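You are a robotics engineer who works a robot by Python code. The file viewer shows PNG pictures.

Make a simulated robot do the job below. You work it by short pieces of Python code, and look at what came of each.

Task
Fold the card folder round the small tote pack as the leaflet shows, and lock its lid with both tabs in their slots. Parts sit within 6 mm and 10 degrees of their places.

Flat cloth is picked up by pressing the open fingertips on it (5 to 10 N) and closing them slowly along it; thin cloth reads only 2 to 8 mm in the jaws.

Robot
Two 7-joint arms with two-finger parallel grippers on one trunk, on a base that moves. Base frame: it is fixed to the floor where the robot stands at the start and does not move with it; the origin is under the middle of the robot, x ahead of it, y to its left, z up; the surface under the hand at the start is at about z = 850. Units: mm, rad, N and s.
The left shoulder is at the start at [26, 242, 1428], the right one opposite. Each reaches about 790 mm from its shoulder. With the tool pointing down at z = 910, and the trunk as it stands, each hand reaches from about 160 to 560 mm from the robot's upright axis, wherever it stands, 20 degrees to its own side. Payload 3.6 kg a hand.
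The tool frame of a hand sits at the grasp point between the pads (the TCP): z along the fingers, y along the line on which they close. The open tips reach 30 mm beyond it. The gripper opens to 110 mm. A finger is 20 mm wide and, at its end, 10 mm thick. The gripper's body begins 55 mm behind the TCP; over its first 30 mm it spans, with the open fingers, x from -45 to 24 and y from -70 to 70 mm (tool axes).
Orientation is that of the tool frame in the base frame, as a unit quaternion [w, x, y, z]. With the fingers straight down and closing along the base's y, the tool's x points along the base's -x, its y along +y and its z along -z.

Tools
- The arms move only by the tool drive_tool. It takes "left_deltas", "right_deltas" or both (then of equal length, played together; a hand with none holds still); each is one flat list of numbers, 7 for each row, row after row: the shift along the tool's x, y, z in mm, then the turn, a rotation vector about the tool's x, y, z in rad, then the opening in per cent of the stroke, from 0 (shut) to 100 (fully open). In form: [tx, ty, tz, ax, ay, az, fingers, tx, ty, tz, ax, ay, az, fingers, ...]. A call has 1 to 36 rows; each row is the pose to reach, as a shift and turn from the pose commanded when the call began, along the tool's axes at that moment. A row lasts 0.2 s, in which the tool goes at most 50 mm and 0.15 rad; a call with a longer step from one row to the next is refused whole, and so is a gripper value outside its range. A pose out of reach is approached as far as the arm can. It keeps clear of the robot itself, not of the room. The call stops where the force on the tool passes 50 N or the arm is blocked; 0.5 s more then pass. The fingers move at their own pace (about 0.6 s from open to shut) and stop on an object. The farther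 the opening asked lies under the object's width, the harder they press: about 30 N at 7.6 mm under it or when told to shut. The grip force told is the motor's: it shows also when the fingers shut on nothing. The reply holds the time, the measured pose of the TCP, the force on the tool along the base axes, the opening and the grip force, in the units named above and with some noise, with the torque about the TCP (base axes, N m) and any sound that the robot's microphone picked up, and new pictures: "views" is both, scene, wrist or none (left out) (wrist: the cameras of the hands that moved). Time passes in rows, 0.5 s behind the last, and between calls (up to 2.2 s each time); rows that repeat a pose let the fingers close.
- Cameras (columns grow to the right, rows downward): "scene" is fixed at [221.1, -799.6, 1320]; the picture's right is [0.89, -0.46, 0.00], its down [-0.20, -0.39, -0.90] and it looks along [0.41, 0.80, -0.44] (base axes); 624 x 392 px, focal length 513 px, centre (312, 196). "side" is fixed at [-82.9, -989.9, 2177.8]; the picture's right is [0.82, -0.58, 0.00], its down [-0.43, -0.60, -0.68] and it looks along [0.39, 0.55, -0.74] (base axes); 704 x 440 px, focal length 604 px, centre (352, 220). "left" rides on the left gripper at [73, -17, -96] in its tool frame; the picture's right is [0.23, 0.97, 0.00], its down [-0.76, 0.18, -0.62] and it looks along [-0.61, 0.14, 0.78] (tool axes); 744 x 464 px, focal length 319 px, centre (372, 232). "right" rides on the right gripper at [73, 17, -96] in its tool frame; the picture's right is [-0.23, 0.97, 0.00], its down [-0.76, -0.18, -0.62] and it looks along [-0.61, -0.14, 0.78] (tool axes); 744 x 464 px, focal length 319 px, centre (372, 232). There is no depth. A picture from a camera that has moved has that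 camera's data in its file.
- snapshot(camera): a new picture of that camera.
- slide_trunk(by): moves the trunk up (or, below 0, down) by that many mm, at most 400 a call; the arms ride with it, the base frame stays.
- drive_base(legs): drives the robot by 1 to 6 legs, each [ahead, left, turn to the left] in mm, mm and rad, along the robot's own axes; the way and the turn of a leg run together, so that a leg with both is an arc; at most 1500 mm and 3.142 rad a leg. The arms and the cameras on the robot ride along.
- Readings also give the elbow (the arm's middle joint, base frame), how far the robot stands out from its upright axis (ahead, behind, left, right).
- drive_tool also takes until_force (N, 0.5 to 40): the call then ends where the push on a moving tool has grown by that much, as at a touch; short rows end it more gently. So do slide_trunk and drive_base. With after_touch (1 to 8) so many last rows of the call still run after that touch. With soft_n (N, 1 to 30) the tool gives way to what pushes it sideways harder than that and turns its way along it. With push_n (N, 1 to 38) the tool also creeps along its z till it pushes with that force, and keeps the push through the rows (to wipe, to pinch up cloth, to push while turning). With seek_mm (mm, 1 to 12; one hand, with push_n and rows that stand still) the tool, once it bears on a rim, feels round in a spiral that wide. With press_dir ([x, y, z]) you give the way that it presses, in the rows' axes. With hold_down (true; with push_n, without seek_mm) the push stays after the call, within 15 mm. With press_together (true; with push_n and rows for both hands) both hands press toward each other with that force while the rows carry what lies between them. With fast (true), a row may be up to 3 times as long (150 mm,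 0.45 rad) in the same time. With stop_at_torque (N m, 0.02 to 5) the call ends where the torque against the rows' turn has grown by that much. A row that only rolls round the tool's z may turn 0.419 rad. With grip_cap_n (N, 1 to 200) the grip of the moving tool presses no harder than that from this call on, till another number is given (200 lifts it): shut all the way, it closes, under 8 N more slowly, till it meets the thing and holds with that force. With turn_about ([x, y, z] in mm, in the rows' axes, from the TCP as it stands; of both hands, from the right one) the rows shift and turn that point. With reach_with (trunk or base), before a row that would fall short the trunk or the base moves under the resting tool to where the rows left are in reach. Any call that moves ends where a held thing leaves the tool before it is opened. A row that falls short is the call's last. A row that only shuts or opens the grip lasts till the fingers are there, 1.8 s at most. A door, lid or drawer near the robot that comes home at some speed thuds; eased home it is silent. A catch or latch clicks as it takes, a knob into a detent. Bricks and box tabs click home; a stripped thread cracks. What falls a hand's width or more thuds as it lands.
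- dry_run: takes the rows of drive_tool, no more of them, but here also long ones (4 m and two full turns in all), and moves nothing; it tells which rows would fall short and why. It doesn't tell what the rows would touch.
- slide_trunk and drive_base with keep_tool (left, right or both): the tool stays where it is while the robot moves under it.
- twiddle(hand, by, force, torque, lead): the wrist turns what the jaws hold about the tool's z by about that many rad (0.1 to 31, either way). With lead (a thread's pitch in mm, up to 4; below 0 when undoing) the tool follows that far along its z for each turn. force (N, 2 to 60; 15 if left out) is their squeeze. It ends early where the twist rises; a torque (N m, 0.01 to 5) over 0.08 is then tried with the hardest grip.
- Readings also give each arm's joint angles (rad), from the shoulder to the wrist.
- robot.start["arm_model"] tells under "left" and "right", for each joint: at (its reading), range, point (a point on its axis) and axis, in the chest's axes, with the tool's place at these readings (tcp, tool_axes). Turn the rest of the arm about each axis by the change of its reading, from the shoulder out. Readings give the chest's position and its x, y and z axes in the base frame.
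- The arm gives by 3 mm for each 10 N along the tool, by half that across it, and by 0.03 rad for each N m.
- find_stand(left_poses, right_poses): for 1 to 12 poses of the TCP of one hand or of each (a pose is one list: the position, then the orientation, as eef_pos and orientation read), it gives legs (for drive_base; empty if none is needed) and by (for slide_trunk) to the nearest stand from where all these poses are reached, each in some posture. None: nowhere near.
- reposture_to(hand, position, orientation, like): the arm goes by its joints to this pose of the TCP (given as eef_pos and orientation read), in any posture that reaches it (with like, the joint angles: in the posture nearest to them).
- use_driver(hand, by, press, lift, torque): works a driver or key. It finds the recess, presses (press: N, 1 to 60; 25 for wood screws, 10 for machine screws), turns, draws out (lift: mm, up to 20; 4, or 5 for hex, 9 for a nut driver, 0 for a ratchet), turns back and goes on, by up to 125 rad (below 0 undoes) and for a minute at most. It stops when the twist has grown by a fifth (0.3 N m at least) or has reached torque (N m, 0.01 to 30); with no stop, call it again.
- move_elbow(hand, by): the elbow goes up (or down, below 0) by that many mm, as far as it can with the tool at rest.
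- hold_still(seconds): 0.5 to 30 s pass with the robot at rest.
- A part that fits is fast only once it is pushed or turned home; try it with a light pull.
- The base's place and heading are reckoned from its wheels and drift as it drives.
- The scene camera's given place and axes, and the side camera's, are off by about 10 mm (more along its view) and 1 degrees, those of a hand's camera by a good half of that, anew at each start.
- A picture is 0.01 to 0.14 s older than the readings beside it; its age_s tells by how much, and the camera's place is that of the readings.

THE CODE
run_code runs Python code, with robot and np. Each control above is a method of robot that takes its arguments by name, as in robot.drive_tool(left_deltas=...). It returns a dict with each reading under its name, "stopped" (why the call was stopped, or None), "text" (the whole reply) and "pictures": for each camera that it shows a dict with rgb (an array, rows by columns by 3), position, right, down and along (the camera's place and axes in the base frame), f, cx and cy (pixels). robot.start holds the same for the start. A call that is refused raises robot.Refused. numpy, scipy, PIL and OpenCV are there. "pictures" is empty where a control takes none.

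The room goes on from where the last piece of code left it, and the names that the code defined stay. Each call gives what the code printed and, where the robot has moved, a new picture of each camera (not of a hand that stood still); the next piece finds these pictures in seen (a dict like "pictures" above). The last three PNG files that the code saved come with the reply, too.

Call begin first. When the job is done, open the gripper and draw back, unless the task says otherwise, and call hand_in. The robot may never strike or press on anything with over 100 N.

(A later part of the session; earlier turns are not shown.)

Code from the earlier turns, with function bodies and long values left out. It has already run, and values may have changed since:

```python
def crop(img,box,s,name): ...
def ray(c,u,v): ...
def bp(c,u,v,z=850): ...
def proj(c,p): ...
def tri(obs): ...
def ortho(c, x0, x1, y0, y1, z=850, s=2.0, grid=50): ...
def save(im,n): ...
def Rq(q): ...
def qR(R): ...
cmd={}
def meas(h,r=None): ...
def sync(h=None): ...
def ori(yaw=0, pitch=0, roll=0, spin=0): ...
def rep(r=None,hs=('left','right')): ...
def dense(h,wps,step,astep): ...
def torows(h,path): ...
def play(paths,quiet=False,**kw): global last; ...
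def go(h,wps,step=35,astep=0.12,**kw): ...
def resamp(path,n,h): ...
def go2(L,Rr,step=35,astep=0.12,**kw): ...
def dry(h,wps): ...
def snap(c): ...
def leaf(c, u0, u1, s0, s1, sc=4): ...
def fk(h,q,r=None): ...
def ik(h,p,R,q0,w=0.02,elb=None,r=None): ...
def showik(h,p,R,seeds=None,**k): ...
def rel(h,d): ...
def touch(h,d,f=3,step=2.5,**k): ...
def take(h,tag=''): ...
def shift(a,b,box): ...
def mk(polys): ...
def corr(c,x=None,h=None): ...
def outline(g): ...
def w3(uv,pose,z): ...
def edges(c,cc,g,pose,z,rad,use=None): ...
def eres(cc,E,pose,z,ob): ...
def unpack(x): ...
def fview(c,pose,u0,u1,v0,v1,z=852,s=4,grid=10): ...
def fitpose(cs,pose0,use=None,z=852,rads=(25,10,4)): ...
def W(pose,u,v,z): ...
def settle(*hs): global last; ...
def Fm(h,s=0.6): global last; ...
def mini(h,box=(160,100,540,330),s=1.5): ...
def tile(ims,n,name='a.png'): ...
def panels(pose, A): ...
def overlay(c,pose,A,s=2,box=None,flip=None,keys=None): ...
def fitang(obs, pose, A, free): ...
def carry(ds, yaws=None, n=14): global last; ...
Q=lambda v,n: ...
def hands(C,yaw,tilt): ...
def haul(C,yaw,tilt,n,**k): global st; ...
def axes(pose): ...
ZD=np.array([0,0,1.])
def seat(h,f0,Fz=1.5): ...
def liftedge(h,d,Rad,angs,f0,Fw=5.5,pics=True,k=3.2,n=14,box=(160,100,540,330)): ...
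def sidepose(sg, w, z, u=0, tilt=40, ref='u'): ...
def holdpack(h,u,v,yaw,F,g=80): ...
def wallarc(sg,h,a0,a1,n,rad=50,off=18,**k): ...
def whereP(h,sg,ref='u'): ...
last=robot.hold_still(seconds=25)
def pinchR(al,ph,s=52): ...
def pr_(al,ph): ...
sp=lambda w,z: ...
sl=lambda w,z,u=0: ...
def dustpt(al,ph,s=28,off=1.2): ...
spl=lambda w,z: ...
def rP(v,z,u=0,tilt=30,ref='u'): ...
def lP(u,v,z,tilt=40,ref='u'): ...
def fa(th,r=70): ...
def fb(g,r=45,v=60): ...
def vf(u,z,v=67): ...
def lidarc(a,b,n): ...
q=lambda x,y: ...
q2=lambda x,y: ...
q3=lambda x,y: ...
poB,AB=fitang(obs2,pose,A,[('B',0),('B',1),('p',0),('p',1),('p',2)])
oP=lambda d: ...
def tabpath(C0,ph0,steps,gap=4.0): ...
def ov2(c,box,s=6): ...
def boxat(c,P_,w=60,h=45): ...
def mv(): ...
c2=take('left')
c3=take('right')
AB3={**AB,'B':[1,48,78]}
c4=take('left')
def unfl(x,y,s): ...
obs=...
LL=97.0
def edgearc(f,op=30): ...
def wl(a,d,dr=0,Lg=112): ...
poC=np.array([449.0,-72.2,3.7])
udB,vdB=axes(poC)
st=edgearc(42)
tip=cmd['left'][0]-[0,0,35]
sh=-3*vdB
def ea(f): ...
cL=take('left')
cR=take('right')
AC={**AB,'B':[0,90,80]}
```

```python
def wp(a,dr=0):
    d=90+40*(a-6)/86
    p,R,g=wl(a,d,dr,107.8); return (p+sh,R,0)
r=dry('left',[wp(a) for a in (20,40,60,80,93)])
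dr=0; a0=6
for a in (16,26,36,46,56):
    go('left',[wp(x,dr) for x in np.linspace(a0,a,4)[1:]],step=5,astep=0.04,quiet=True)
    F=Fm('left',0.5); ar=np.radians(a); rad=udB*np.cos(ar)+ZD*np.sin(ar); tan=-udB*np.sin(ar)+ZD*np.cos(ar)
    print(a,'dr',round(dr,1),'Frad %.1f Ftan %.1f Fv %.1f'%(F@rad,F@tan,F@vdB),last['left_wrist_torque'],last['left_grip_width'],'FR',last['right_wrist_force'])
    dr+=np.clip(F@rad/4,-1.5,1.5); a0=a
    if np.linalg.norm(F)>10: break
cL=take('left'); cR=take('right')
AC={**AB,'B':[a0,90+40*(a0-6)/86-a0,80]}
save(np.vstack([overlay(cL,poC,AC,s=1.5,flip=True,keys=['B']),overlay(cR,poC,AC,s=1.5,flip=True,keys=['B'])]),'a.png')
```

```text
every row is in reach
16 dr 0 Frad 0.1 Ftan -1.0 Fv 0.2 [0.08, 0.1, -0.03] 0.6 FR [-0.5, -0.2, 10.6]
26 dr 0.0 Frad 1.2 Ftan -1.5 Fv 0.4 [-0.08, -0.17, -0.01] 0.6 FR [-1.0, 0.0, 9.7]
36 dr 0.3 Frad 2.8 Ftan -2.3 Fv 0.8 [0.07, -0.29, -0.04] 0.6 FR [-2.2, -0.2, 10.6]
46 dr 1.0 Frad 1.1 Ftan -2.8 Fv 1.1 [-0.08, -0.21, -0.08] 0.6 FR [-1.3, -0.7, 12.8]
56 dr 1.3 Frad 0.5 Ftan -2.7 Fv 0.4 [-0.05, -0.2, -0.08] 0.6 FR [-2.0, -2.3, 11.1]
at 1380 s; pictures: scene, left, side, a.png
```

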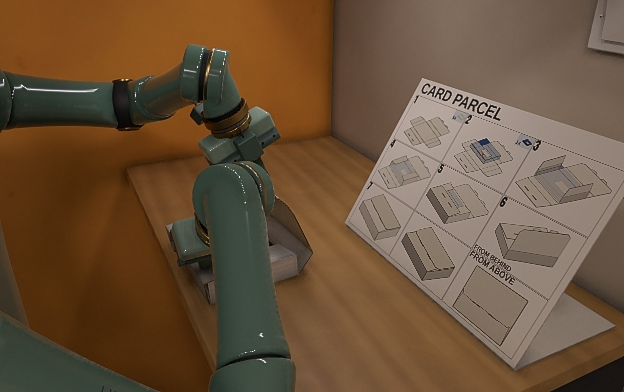

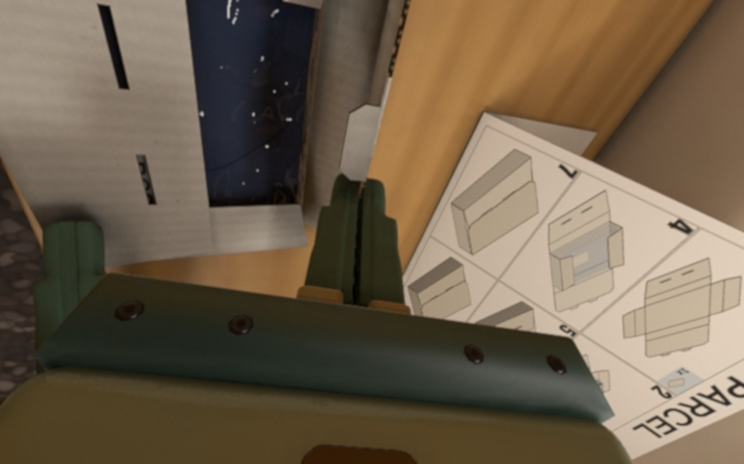

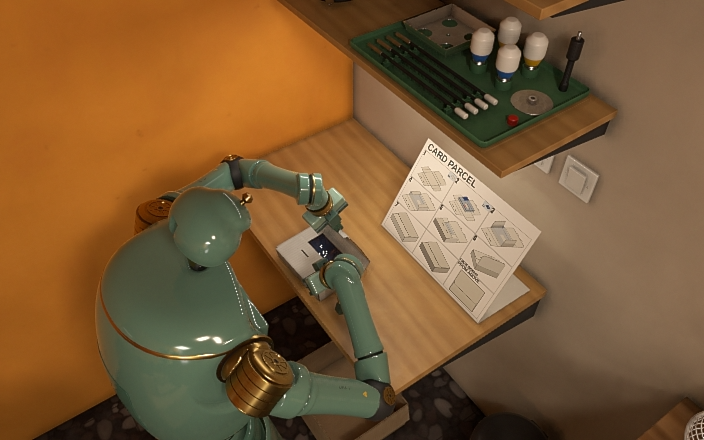

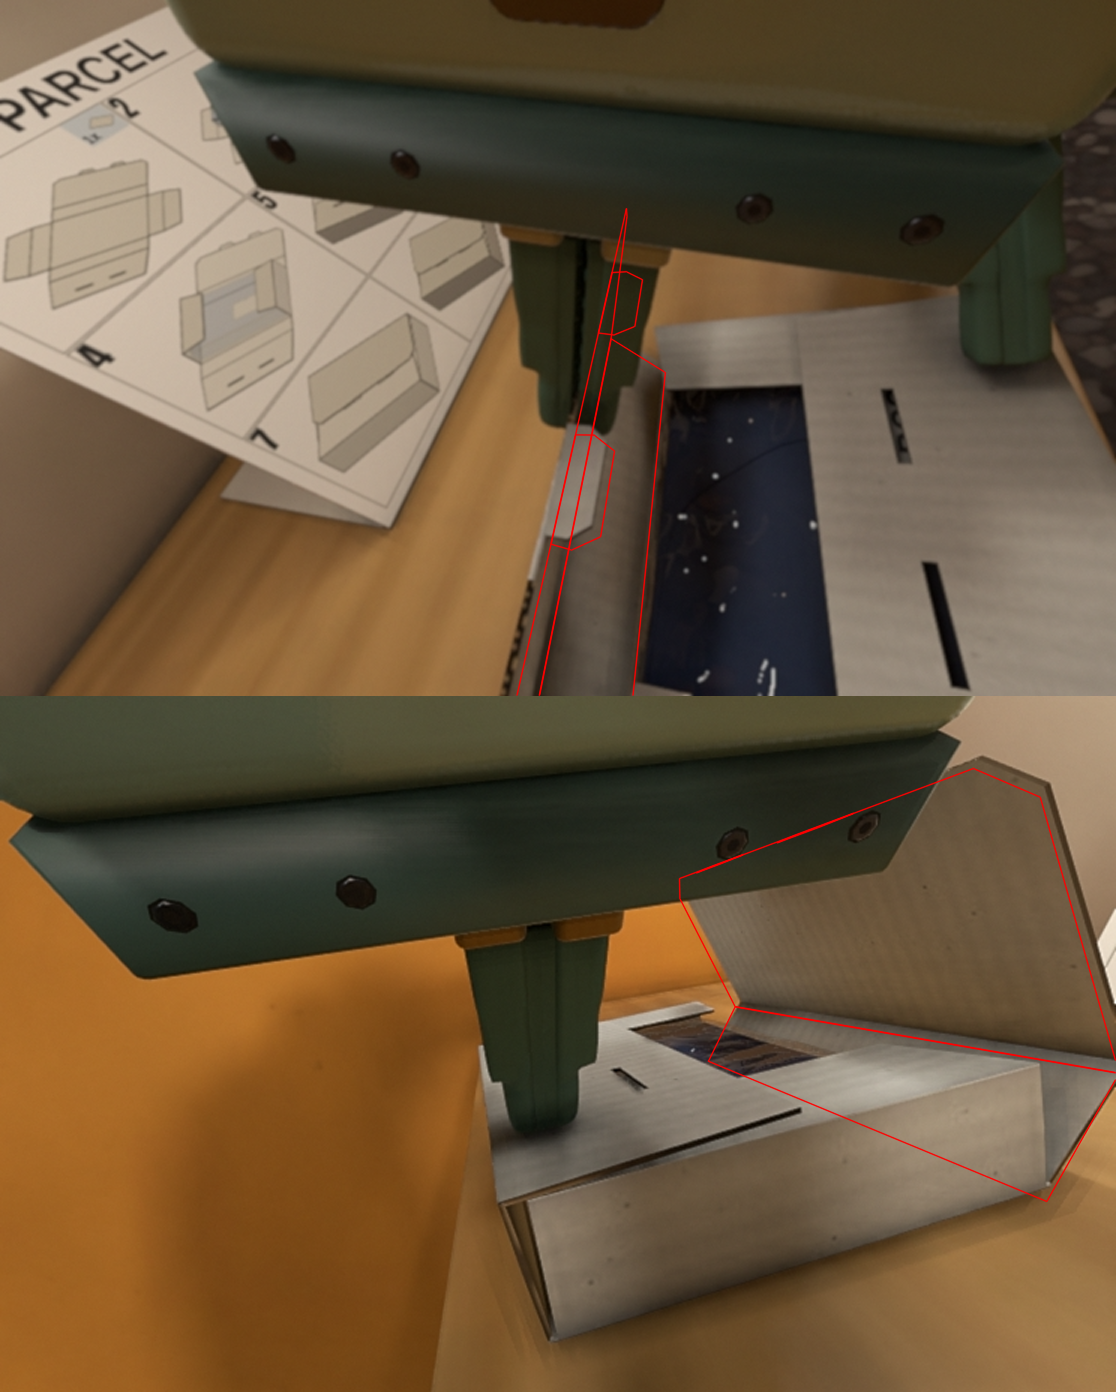

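```python
def stepw(a,dr):
    go('left',[wp(a,dr)],step=3,astep=0.03,quiet=True)
    F=Fm('left',0.5); ar=np.radians(a); rad=udB*np.cos(ar)+ZD*np.sin(ar); tan=-udB*np.sin(ar)+ZD*np.cos(ar)
    print(a,'dr',round(dr,1),'Frad %.1f Ftan %.1f Fv %.1f'%(F@rad,F@tan,F@vdB),last['left_wrist_torque'],last['left_grip_width'],'FR',last['right_wrist_force'])
    return F@rad,F@tan
ims=[]
for a,dr in ((58,0),(62,-1.5),(66,-2.5),(72,-3)):
    fr,ft=stepw(a,dr); a0=a
    cR=take('right'); AC={**AB,'B':[a0,90+40*(a0-6)/86-a0,80]}
    ims.append(overlay(cR,poC,AC,s=1.4,box=(0,20,430,330),flip=True,keys=['B','base']))
    if fr>6: break
tile(ims,2)
```

```text
58 dr 0 Frad 1.1 Ftan -1.7 Fv 1.7 [0.09, -0.22, -0.06] 0.6 FR [-0.3, -1.6, 10.2]
62 dr -1.5 Frad 0.1 Ftan -2.5 Fv 2.1 [0.03, -0.21, -0.04] 0.6 FR [-1.3, -2.0, 11.1]
66 dr -2.5 Frad -0.3 Ftan -2.1 Fv 2.3 [-0.05, -0.14, -0.16] 0.6 FR [-1.2, -2.5, 10.9]
72 dr -3 Frad 0.1 Ftan -2.8 Fv 2.2 [0.04, -0.19, -0.06] 0.6 FR [-1.3, -1.3, 11.6]
at 1386 s; pictures: scene, left, side, a.png
```

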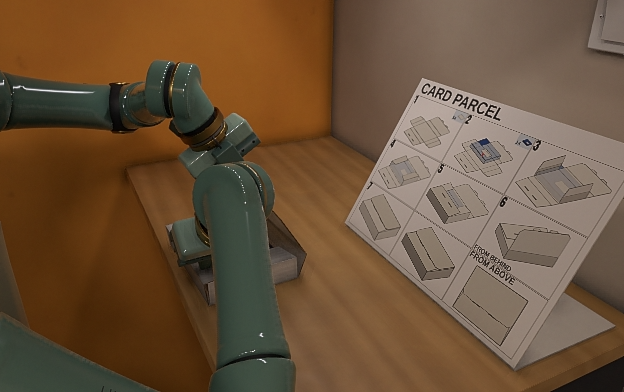

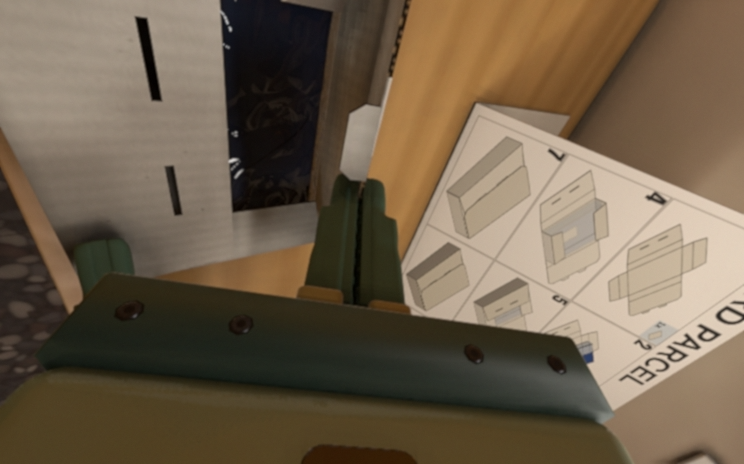

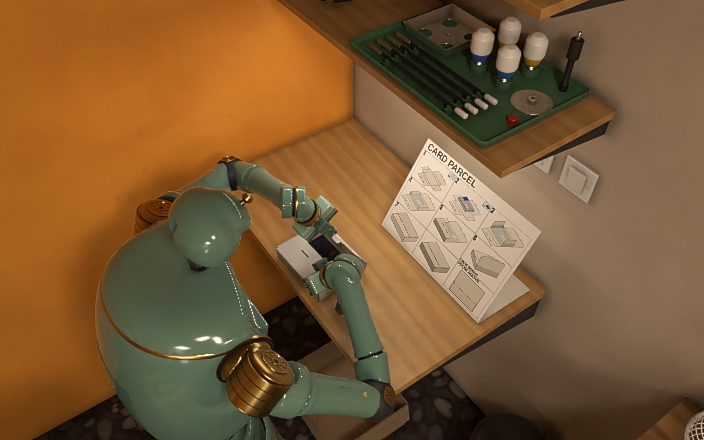

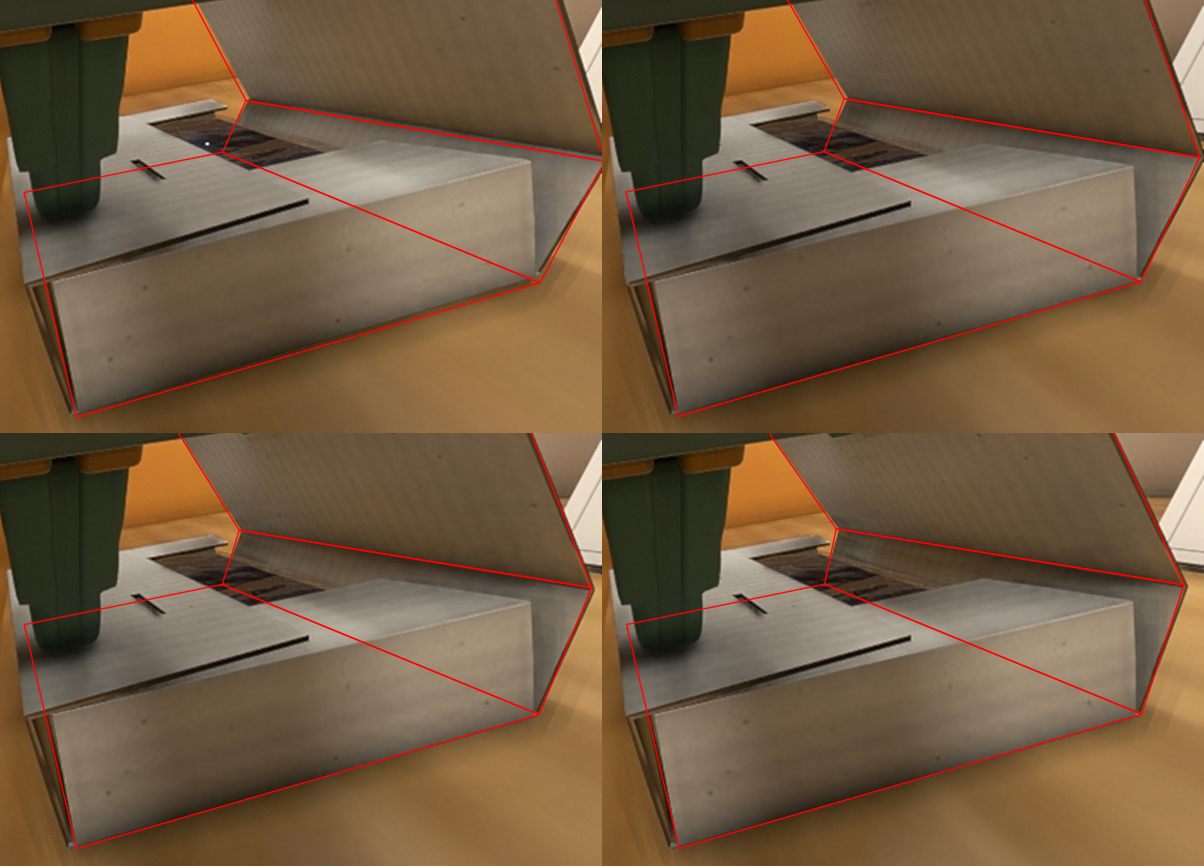

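```python
sh=sh+0.8*vdB
ims=[]
for a,dr in ((78,-3.5),(84,-4),(89,-4),(93,-4),(96,-4),(99,-4)):
    fr,ft=stepw(a,dr); a0=a
    cR=take('right'); AC={**AB,'B':[a0,90+40*(a0-6)/86-a0,80]}
    ims.append(overlay(cR,poC,AC,s=1.4,box=(0,20,430,330),flip=True,keys=['B','base']))
    if fr>7 or ft<-5.5: break
tile(ims[-4:],2)
```

```text
78 dr -3.5 Frad 0.2 Ftan -1.9 Fv 1.8 [0.07, -0.28, -0.06] 0.6 FR [-1.6, -2.7, 10.3]
84 dr -4 Frad 2.4 Ftan -1.8 Fv 1.9 [0.03, -0.31, -0.05] 0.6 FR [-0.3, -2.3, 11.1]
89 dr -4 Frad 2.0 Ftan -2.7 Fv 2.5 [0.03, -0.33, -0.08] 0.6 FR [-2.1, -2.2, 10.7]
93 dr -4 Frad -0.1 Ftan -2.7 Fv 2.4 [0.12, -0.31, -0.08] 0.6 FR [-2.0, -3.0, 11.2]
96 dr -4 Frad 1.5 Ftan -3.1 Fv 2.6 [0.02, -0.35, -0.09] 0.6 FR [-2.2, -3.4, 10.7]
99 dr -4 Frad 0.8 Ftan -2.8 Fv 1.2 [0.05, -0.42, -0.03] 0.7 FR [-1.8, -3.1, 10.3]
at 1394 s; pictures: scene, left, side, a.png
```

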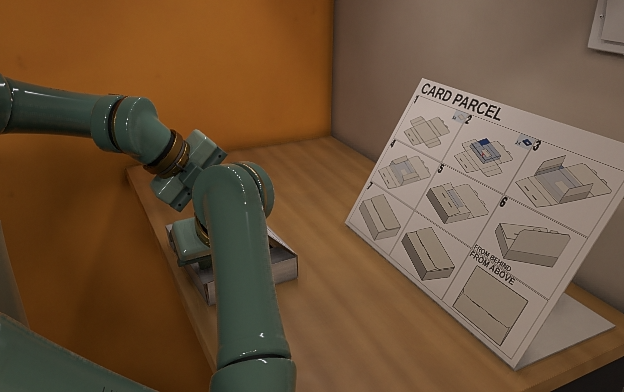

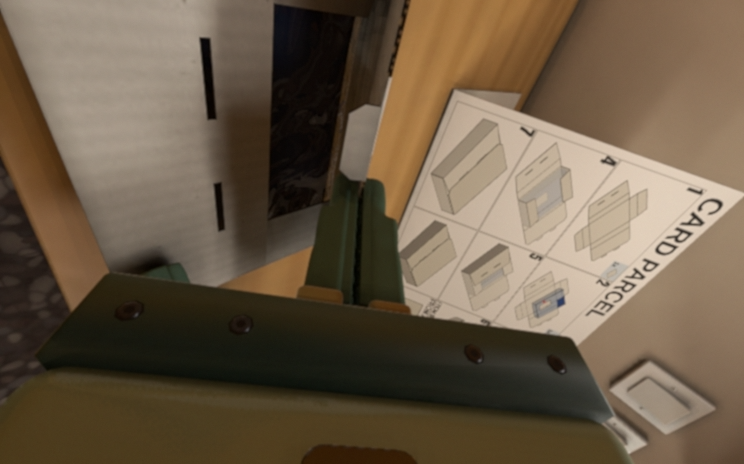

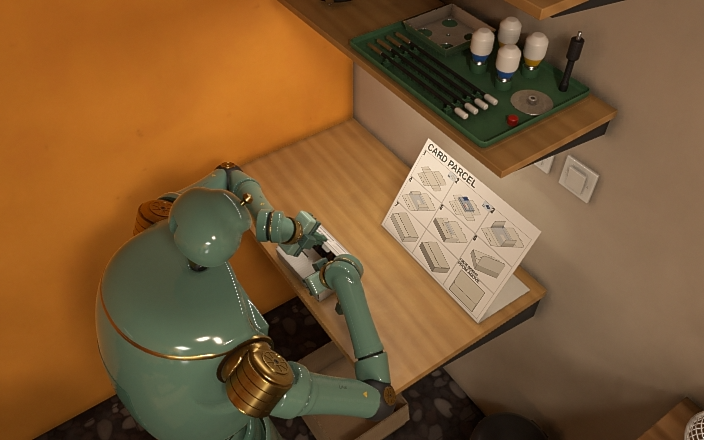

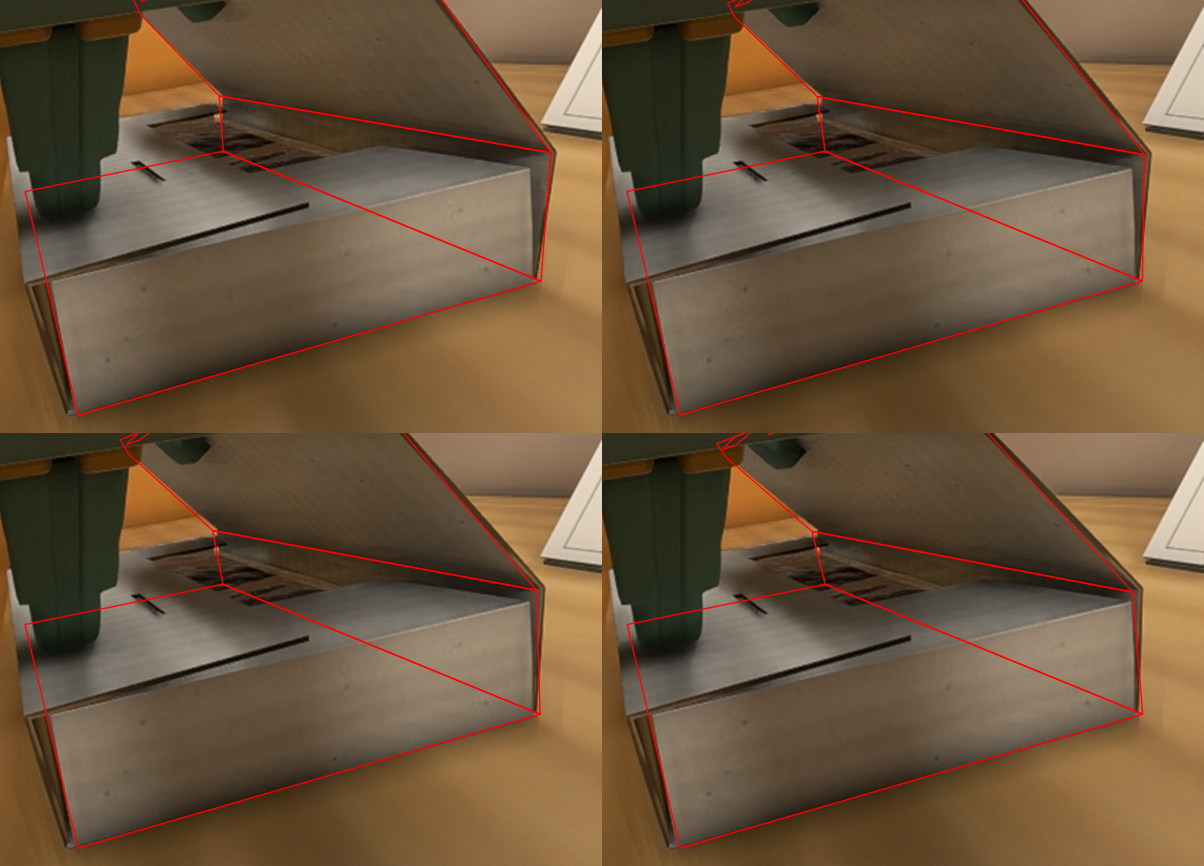

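```python
ims=[]
for k in range(3):
    go('left',[(rel('left',-1.5*udB),)],step=3,quiet=True)
    F=Fm('left',0.6); print(k,F,last['left_wrist_torque'],last['right_wrist_force'])
    cR=take('right')
    ims.append(overlay(cR,poC,None,s=1.4,box=(0,20,430,330),flip=True))
    if F@udB>5.5: break
tile(ims,2)
```

```text
0 [4.9 3.4 1.3] [0.05, -0.46, 0.04] [-2.5, -2.6, 11.8]
1 [5.  3.7 0.7] [0.06, -0.46, 0.05] [-0.9, -2.6, 11.0]
2 [ 5.1  1.3 -0.1] [0.1, -0.4, 0.12] [-1.0, -2.8, 10.9]
at 1397 s; pictures: scene, side, a.png
```

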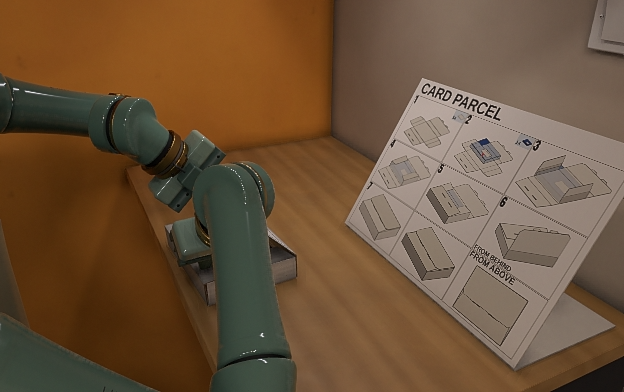

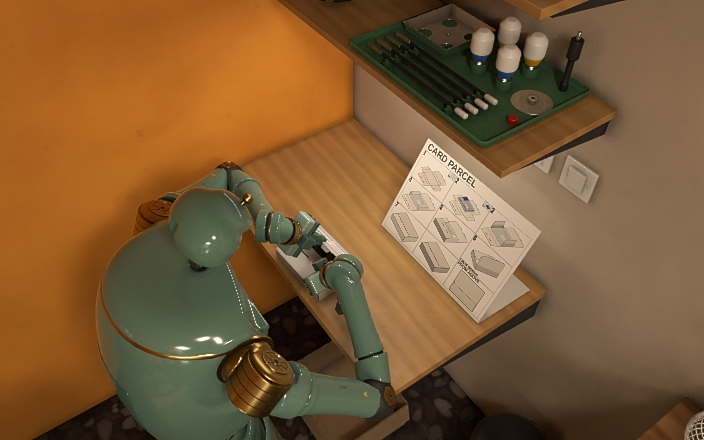

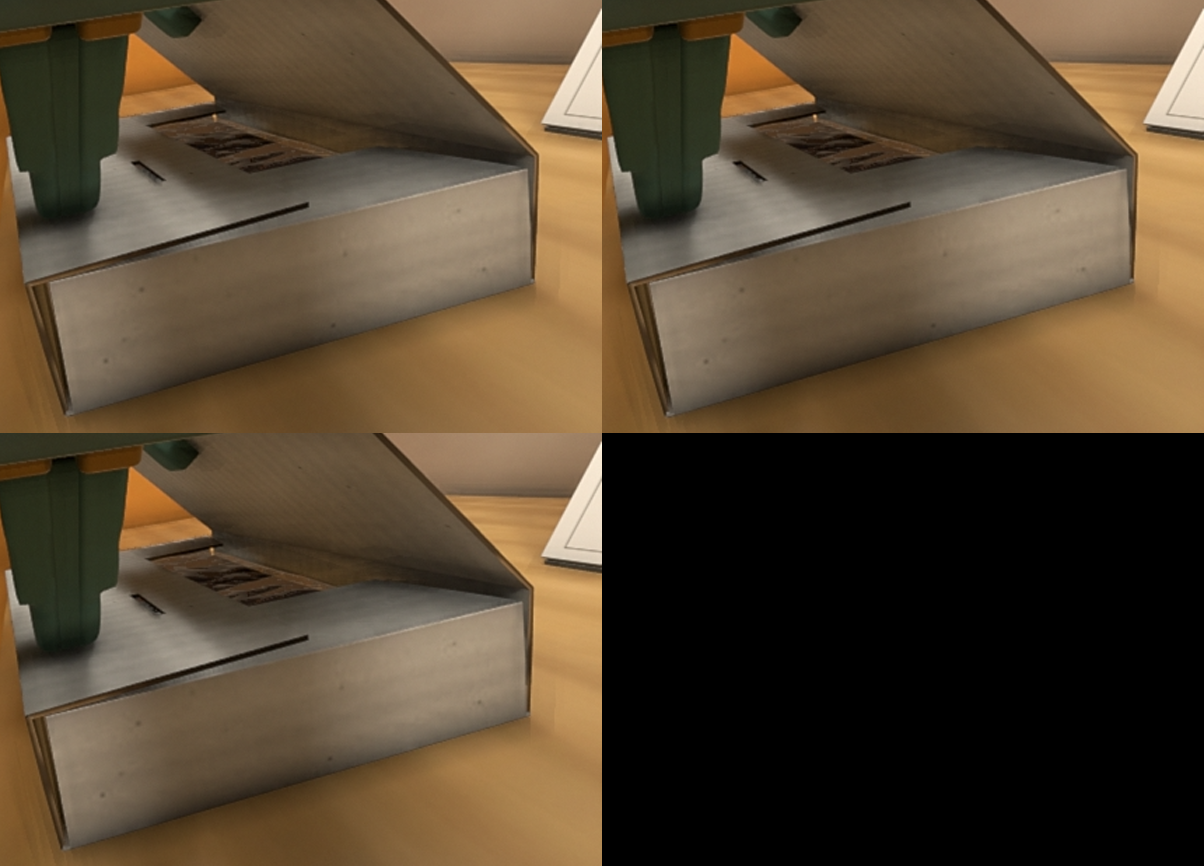

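```python
for k in range(3): print(Fm('left',20),last['left_wrist_torque'],last['right_wrist_force'])
cR=take('right'); cL=take('left')
save(overlay(cR,poC,None,s=2.5,box=(0,20,480,330),flip=True),'a.png')
```

```text
[2.3 3.5 2. ] [0.04, -0.4, 0.03] [-1.0, -2.7, 11.1]
[2.5 2.  1.9] [0.06, -0.34, 0.0] [-0.9, -2.0, 10.4]
[1.  1.3 2.6] [0.04, -0.36, 0.01] [-1.7, -2.2, 11.3]
at 1457 s; pictures: scene, side, a.png
```

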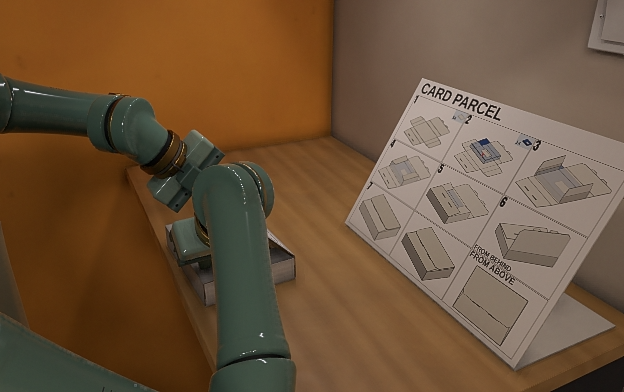

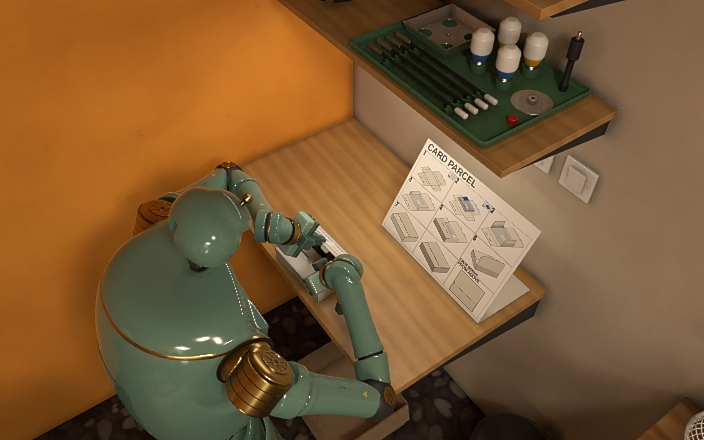

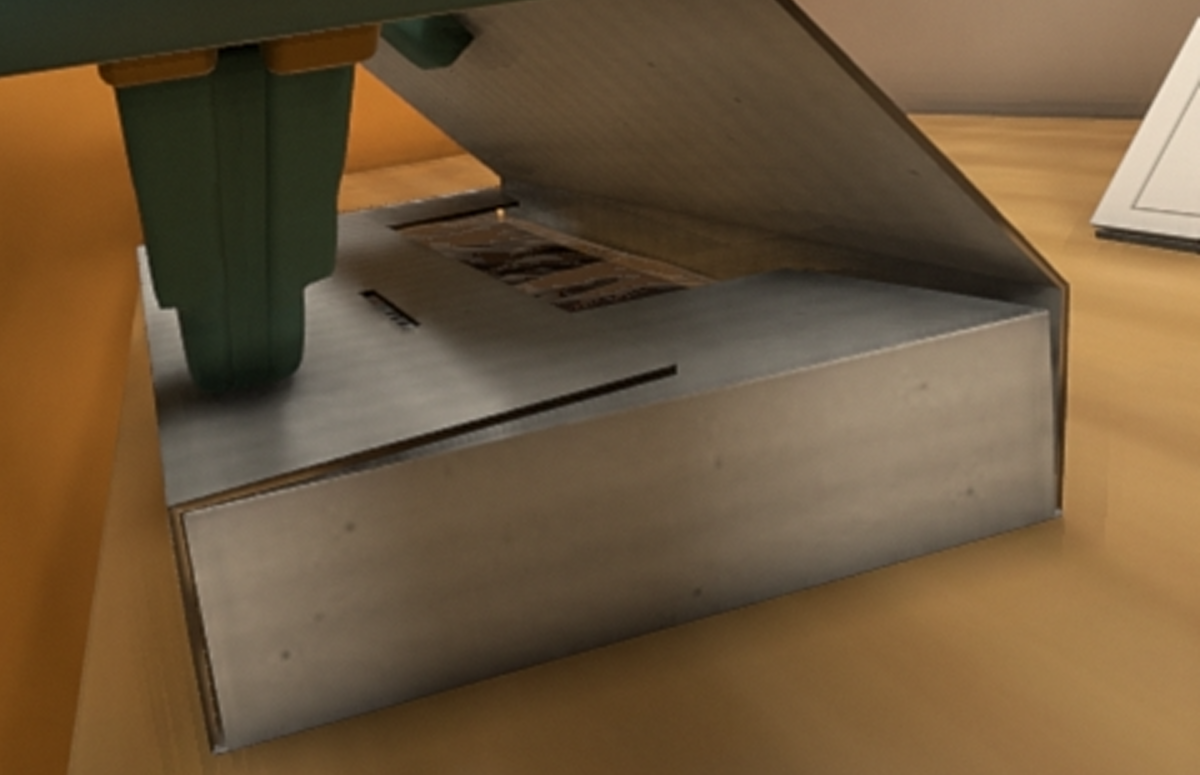

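```python
def wq(a):
    p,R,g=wp(a,-3.5); return (p-5*udB,R,0)
for a in (94,88,82,77):
    go('left',[wq(a)],step=3,astep=0.03,quiet=True); print(a,Fm('left',0.5),last['left_wrist_torque'])
p,R,_=wq(77)
go('left',[(p,R,22)],quiet=True)
go('left',[(p-R.apply([0,0,35]),R,22)],step=8,quiet=True)
go('left',[(np.array([470,-10,1040.]),oP(100),100),(np.array([470,50,990.]),ori(3.2-90,20),100),(np.array([470,60,950.]),ori(3.2-90,35),100)])
cL=take('left'); cR=take('right')
poD=np.array([442.5,-72.5,3.2]); AD={'L':[88,90],'R':[90,88],'F':[92,88],'B':[73,45,80]}
save(overlay(cL,poD,AD,s=2,flip=True,keys=['B','F','base']),'a.png'); save(overlay(cR,poD,AD,s=2,flip=True,keys=['B','F','base']),'b.png')
```

```text
94 [0.7 0.4 3.4] [0.11, -0.34, 0.0]
88 [2.2 0.2 1.1] [0.1, -0.25, 0.0]
82 [0.8 1.4 1.2] [0.01, -0.16, -0.05]
77 [1.  2.3 1.4] [-0.04, -0.13, -0.03]
t 1467.9 stopped: None stands [543.0, 272.0, 571.0, 382.0]
  left p [472.9  60.5 949.8] F [-0.3 -0.3 -0.2] T [-0.01, 0.0, -0.02] w 109.9 0.0 elb [ 219.4  287.6 1013.6] j [0.86, 0.98, -0.48, 1.86, 2.3, -1.91, -0.26]
at 1468 s; pictures: scene, left, side, a.png, b.png
```

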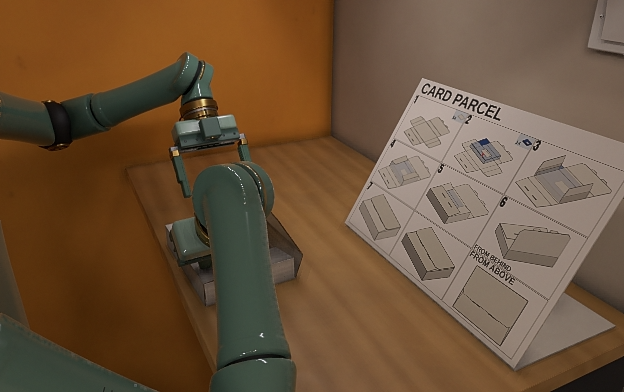

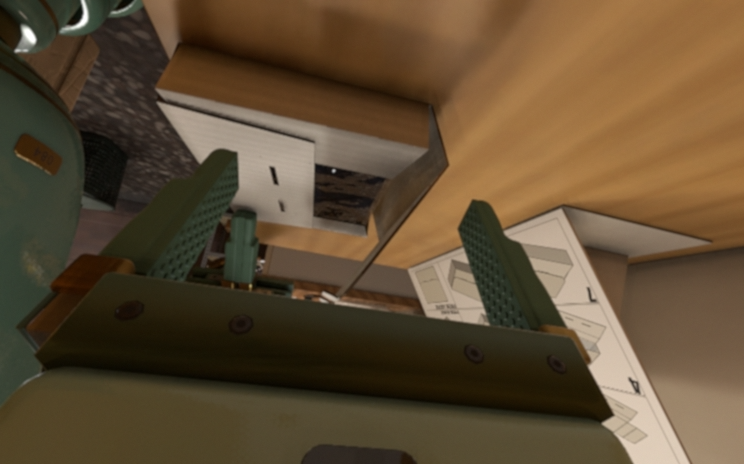

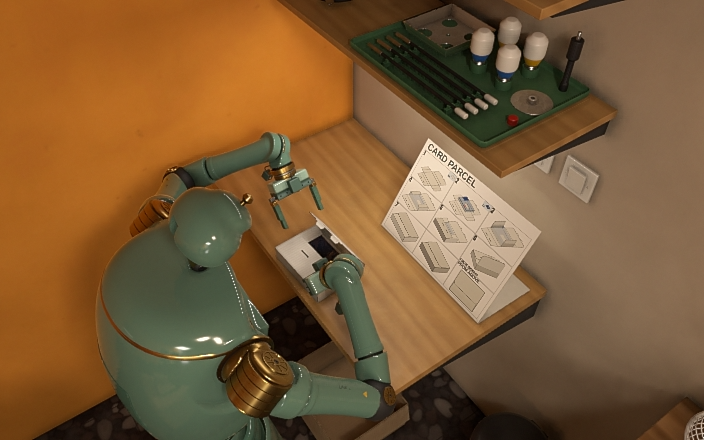

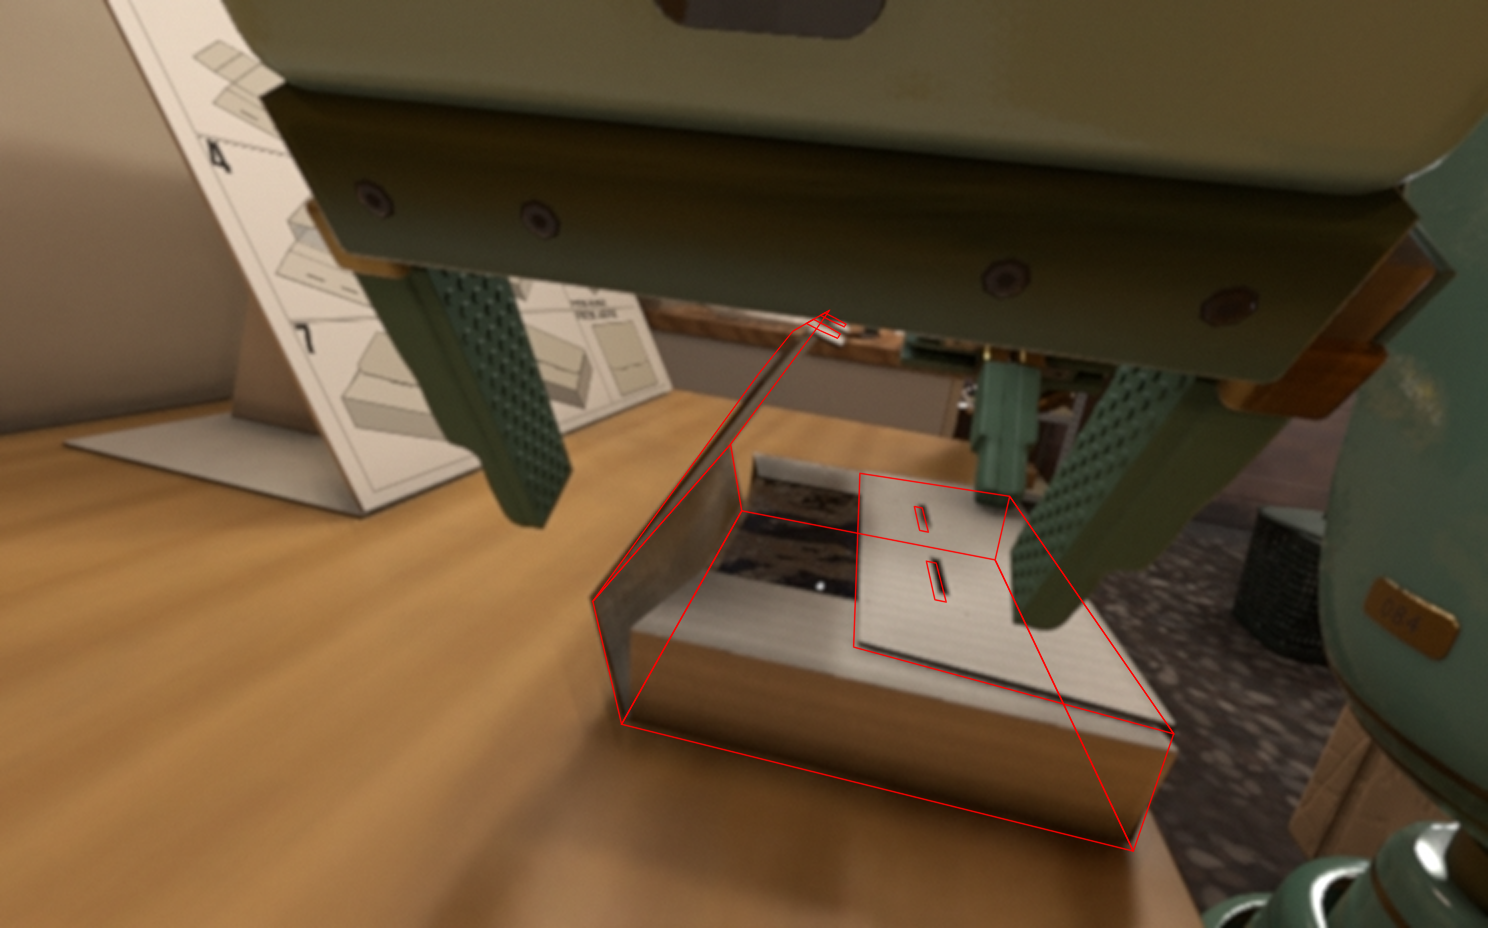

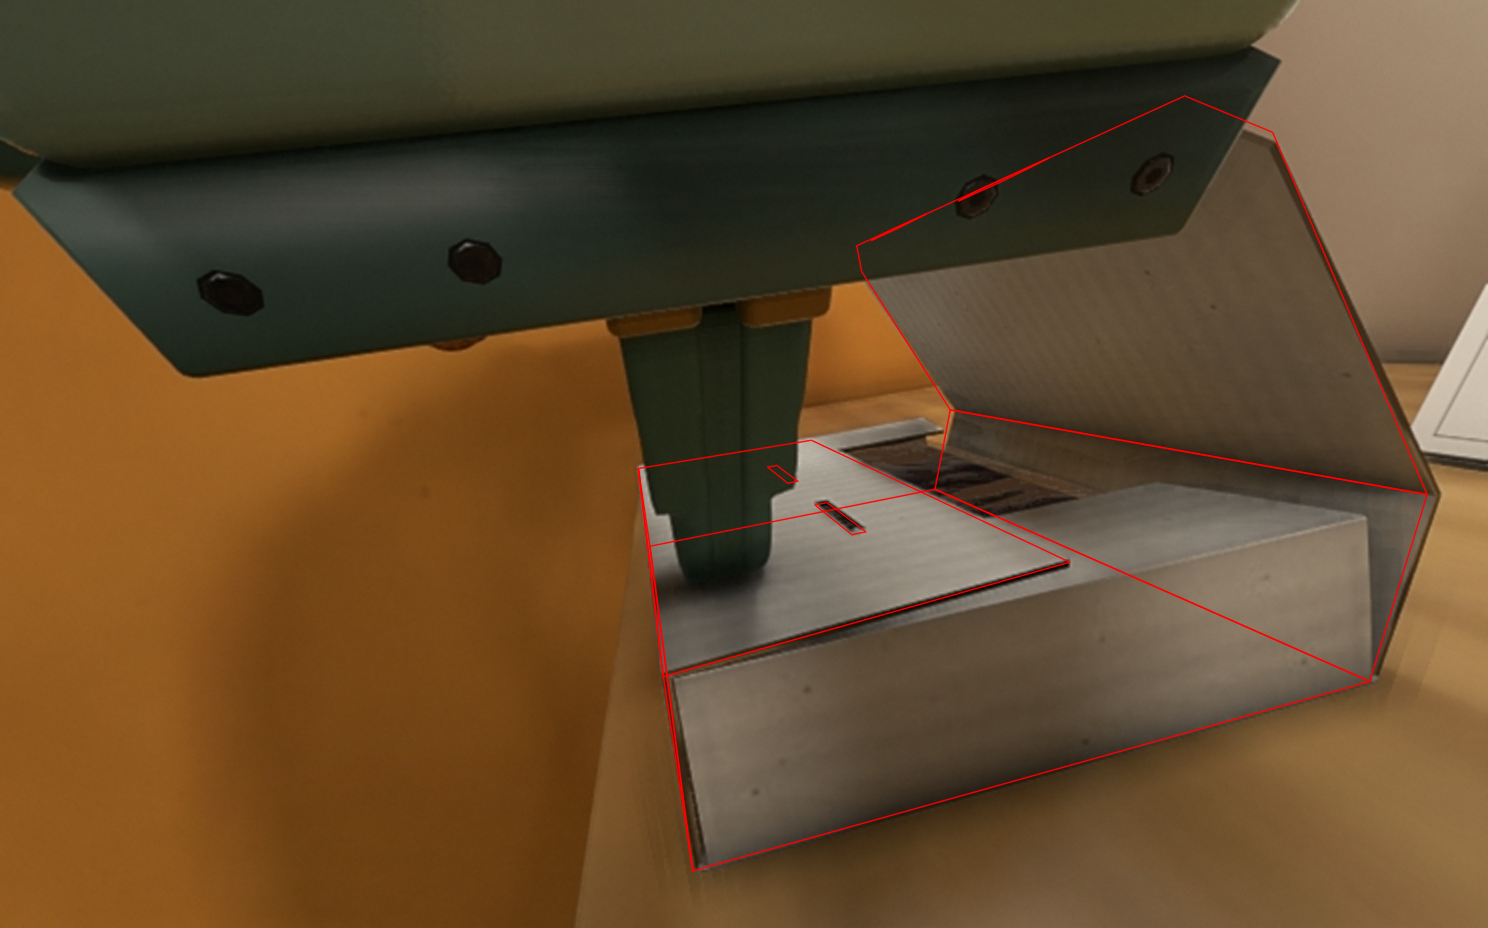

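```python
poD=np.array([442.7,-72.5,3.4]); udB,vdB=axes(poD)
RC=ori(3.4,15)
def lf(a,d,off=0,s=75,v=15,du=0):
    a_,d_=np.radians([a,d]); n=1.5+off
    Pc=W(poD,73.7+41.2*np.cos(a_)+s*np.cos(d_)+n*np.sin(d_)+du,v,851+41.2*np.sin(a_)+s*np.sin(d_)-n*np.cos(d_))
    return (Pc-RC.apply([10,0,30]),RC,0)
pth=[(73,119),(80,130),(86,141),(89,152),(89,162),(88,170),(90,180)]
for a,d in pth: print(a,d,lf(a,d)[0])
r=dry('left',[(np.array([480,40,1020.]),ori(3.2-90,20),0),(np.array([510,-30,1040.]),RC,0),lf(73,119,15)]+[lf(a,d) for a,d in pth])
```

```text
73 119 [494.3 -54.4 988.3]
80 130 [477.4 -55.4 981.6]
86 141 [462.9 -56.3 972. ]
89 152 [452.6 -56.9 960.3]
89 162 [447.2 -57.2 948.4]
88 170 [445.2 -57.3 938.2]
90 180 [442.4 -57.5 925.3]
every row is in reach
at 1468 s; pictures: scene, side
```

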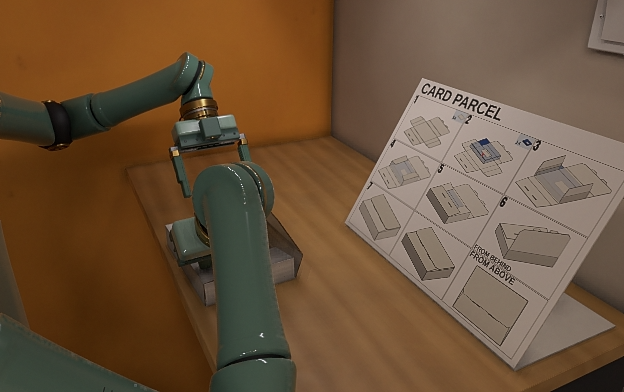

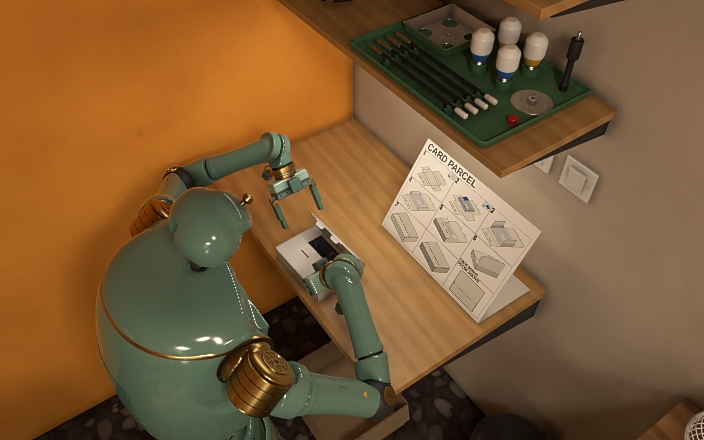

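```python
go('left',[(np.array([475,60,1000.]),ori(3.2-90,25),0),(np.array([490,30,1030.]),ori(3.2-70,15),0),(np.array([515,-40,1035.]),RC,0),lf(73,119,15)],quiet=True)
def interp(pts,n=3):
    out=[]
    for (a0,d0),(a1,d1) in zip(pts[:-1],pts[1:]):
        out+=[(a0+(a1-a0)*t,d0+(d1-d0)*t) for t in np.linspace(0,1,n+1)[1:]]
    return out
go('left',[lf(73,119,4),lf(73,119)]+[lf(a,d) for a,d in interp(pth[:5])],step=5,until_force=6)
print(Fm('left'),last['right_wrist_force'])
def both(AD,keys=('B1','B2','F1'),s=2):
    global cL,cR
    cL=take('left'); cR=take('right')
    save(overlay(cL,poD,AD,s=s,flip=True,keys=keys),'a.png'); save(overlay(cR,poD,AD,s=s,flip=True,keys=keys),'b.png')
AD['B']=[89,73,80]
both(AD)
```

```text
t 1477.8 stopped: None stands [478.0, 272.0, 491.0, 382.0]
  left p [447.6 -56.6 948.1] F [-0.3  0.7  0.9] T [-0.02, 0.02, -0.03] w 0.0 23.2 elb [ 335.2  223.5 1104.2] j [1.59, 0.72, -1.42, 2.18, 1.91, -2.03, 2.16]
[ 0.1 -0.1  1. ] [-0.3, -0.7, 11.3]
at 1478 s; pictures: scene, left, side, a.png, b.png
```

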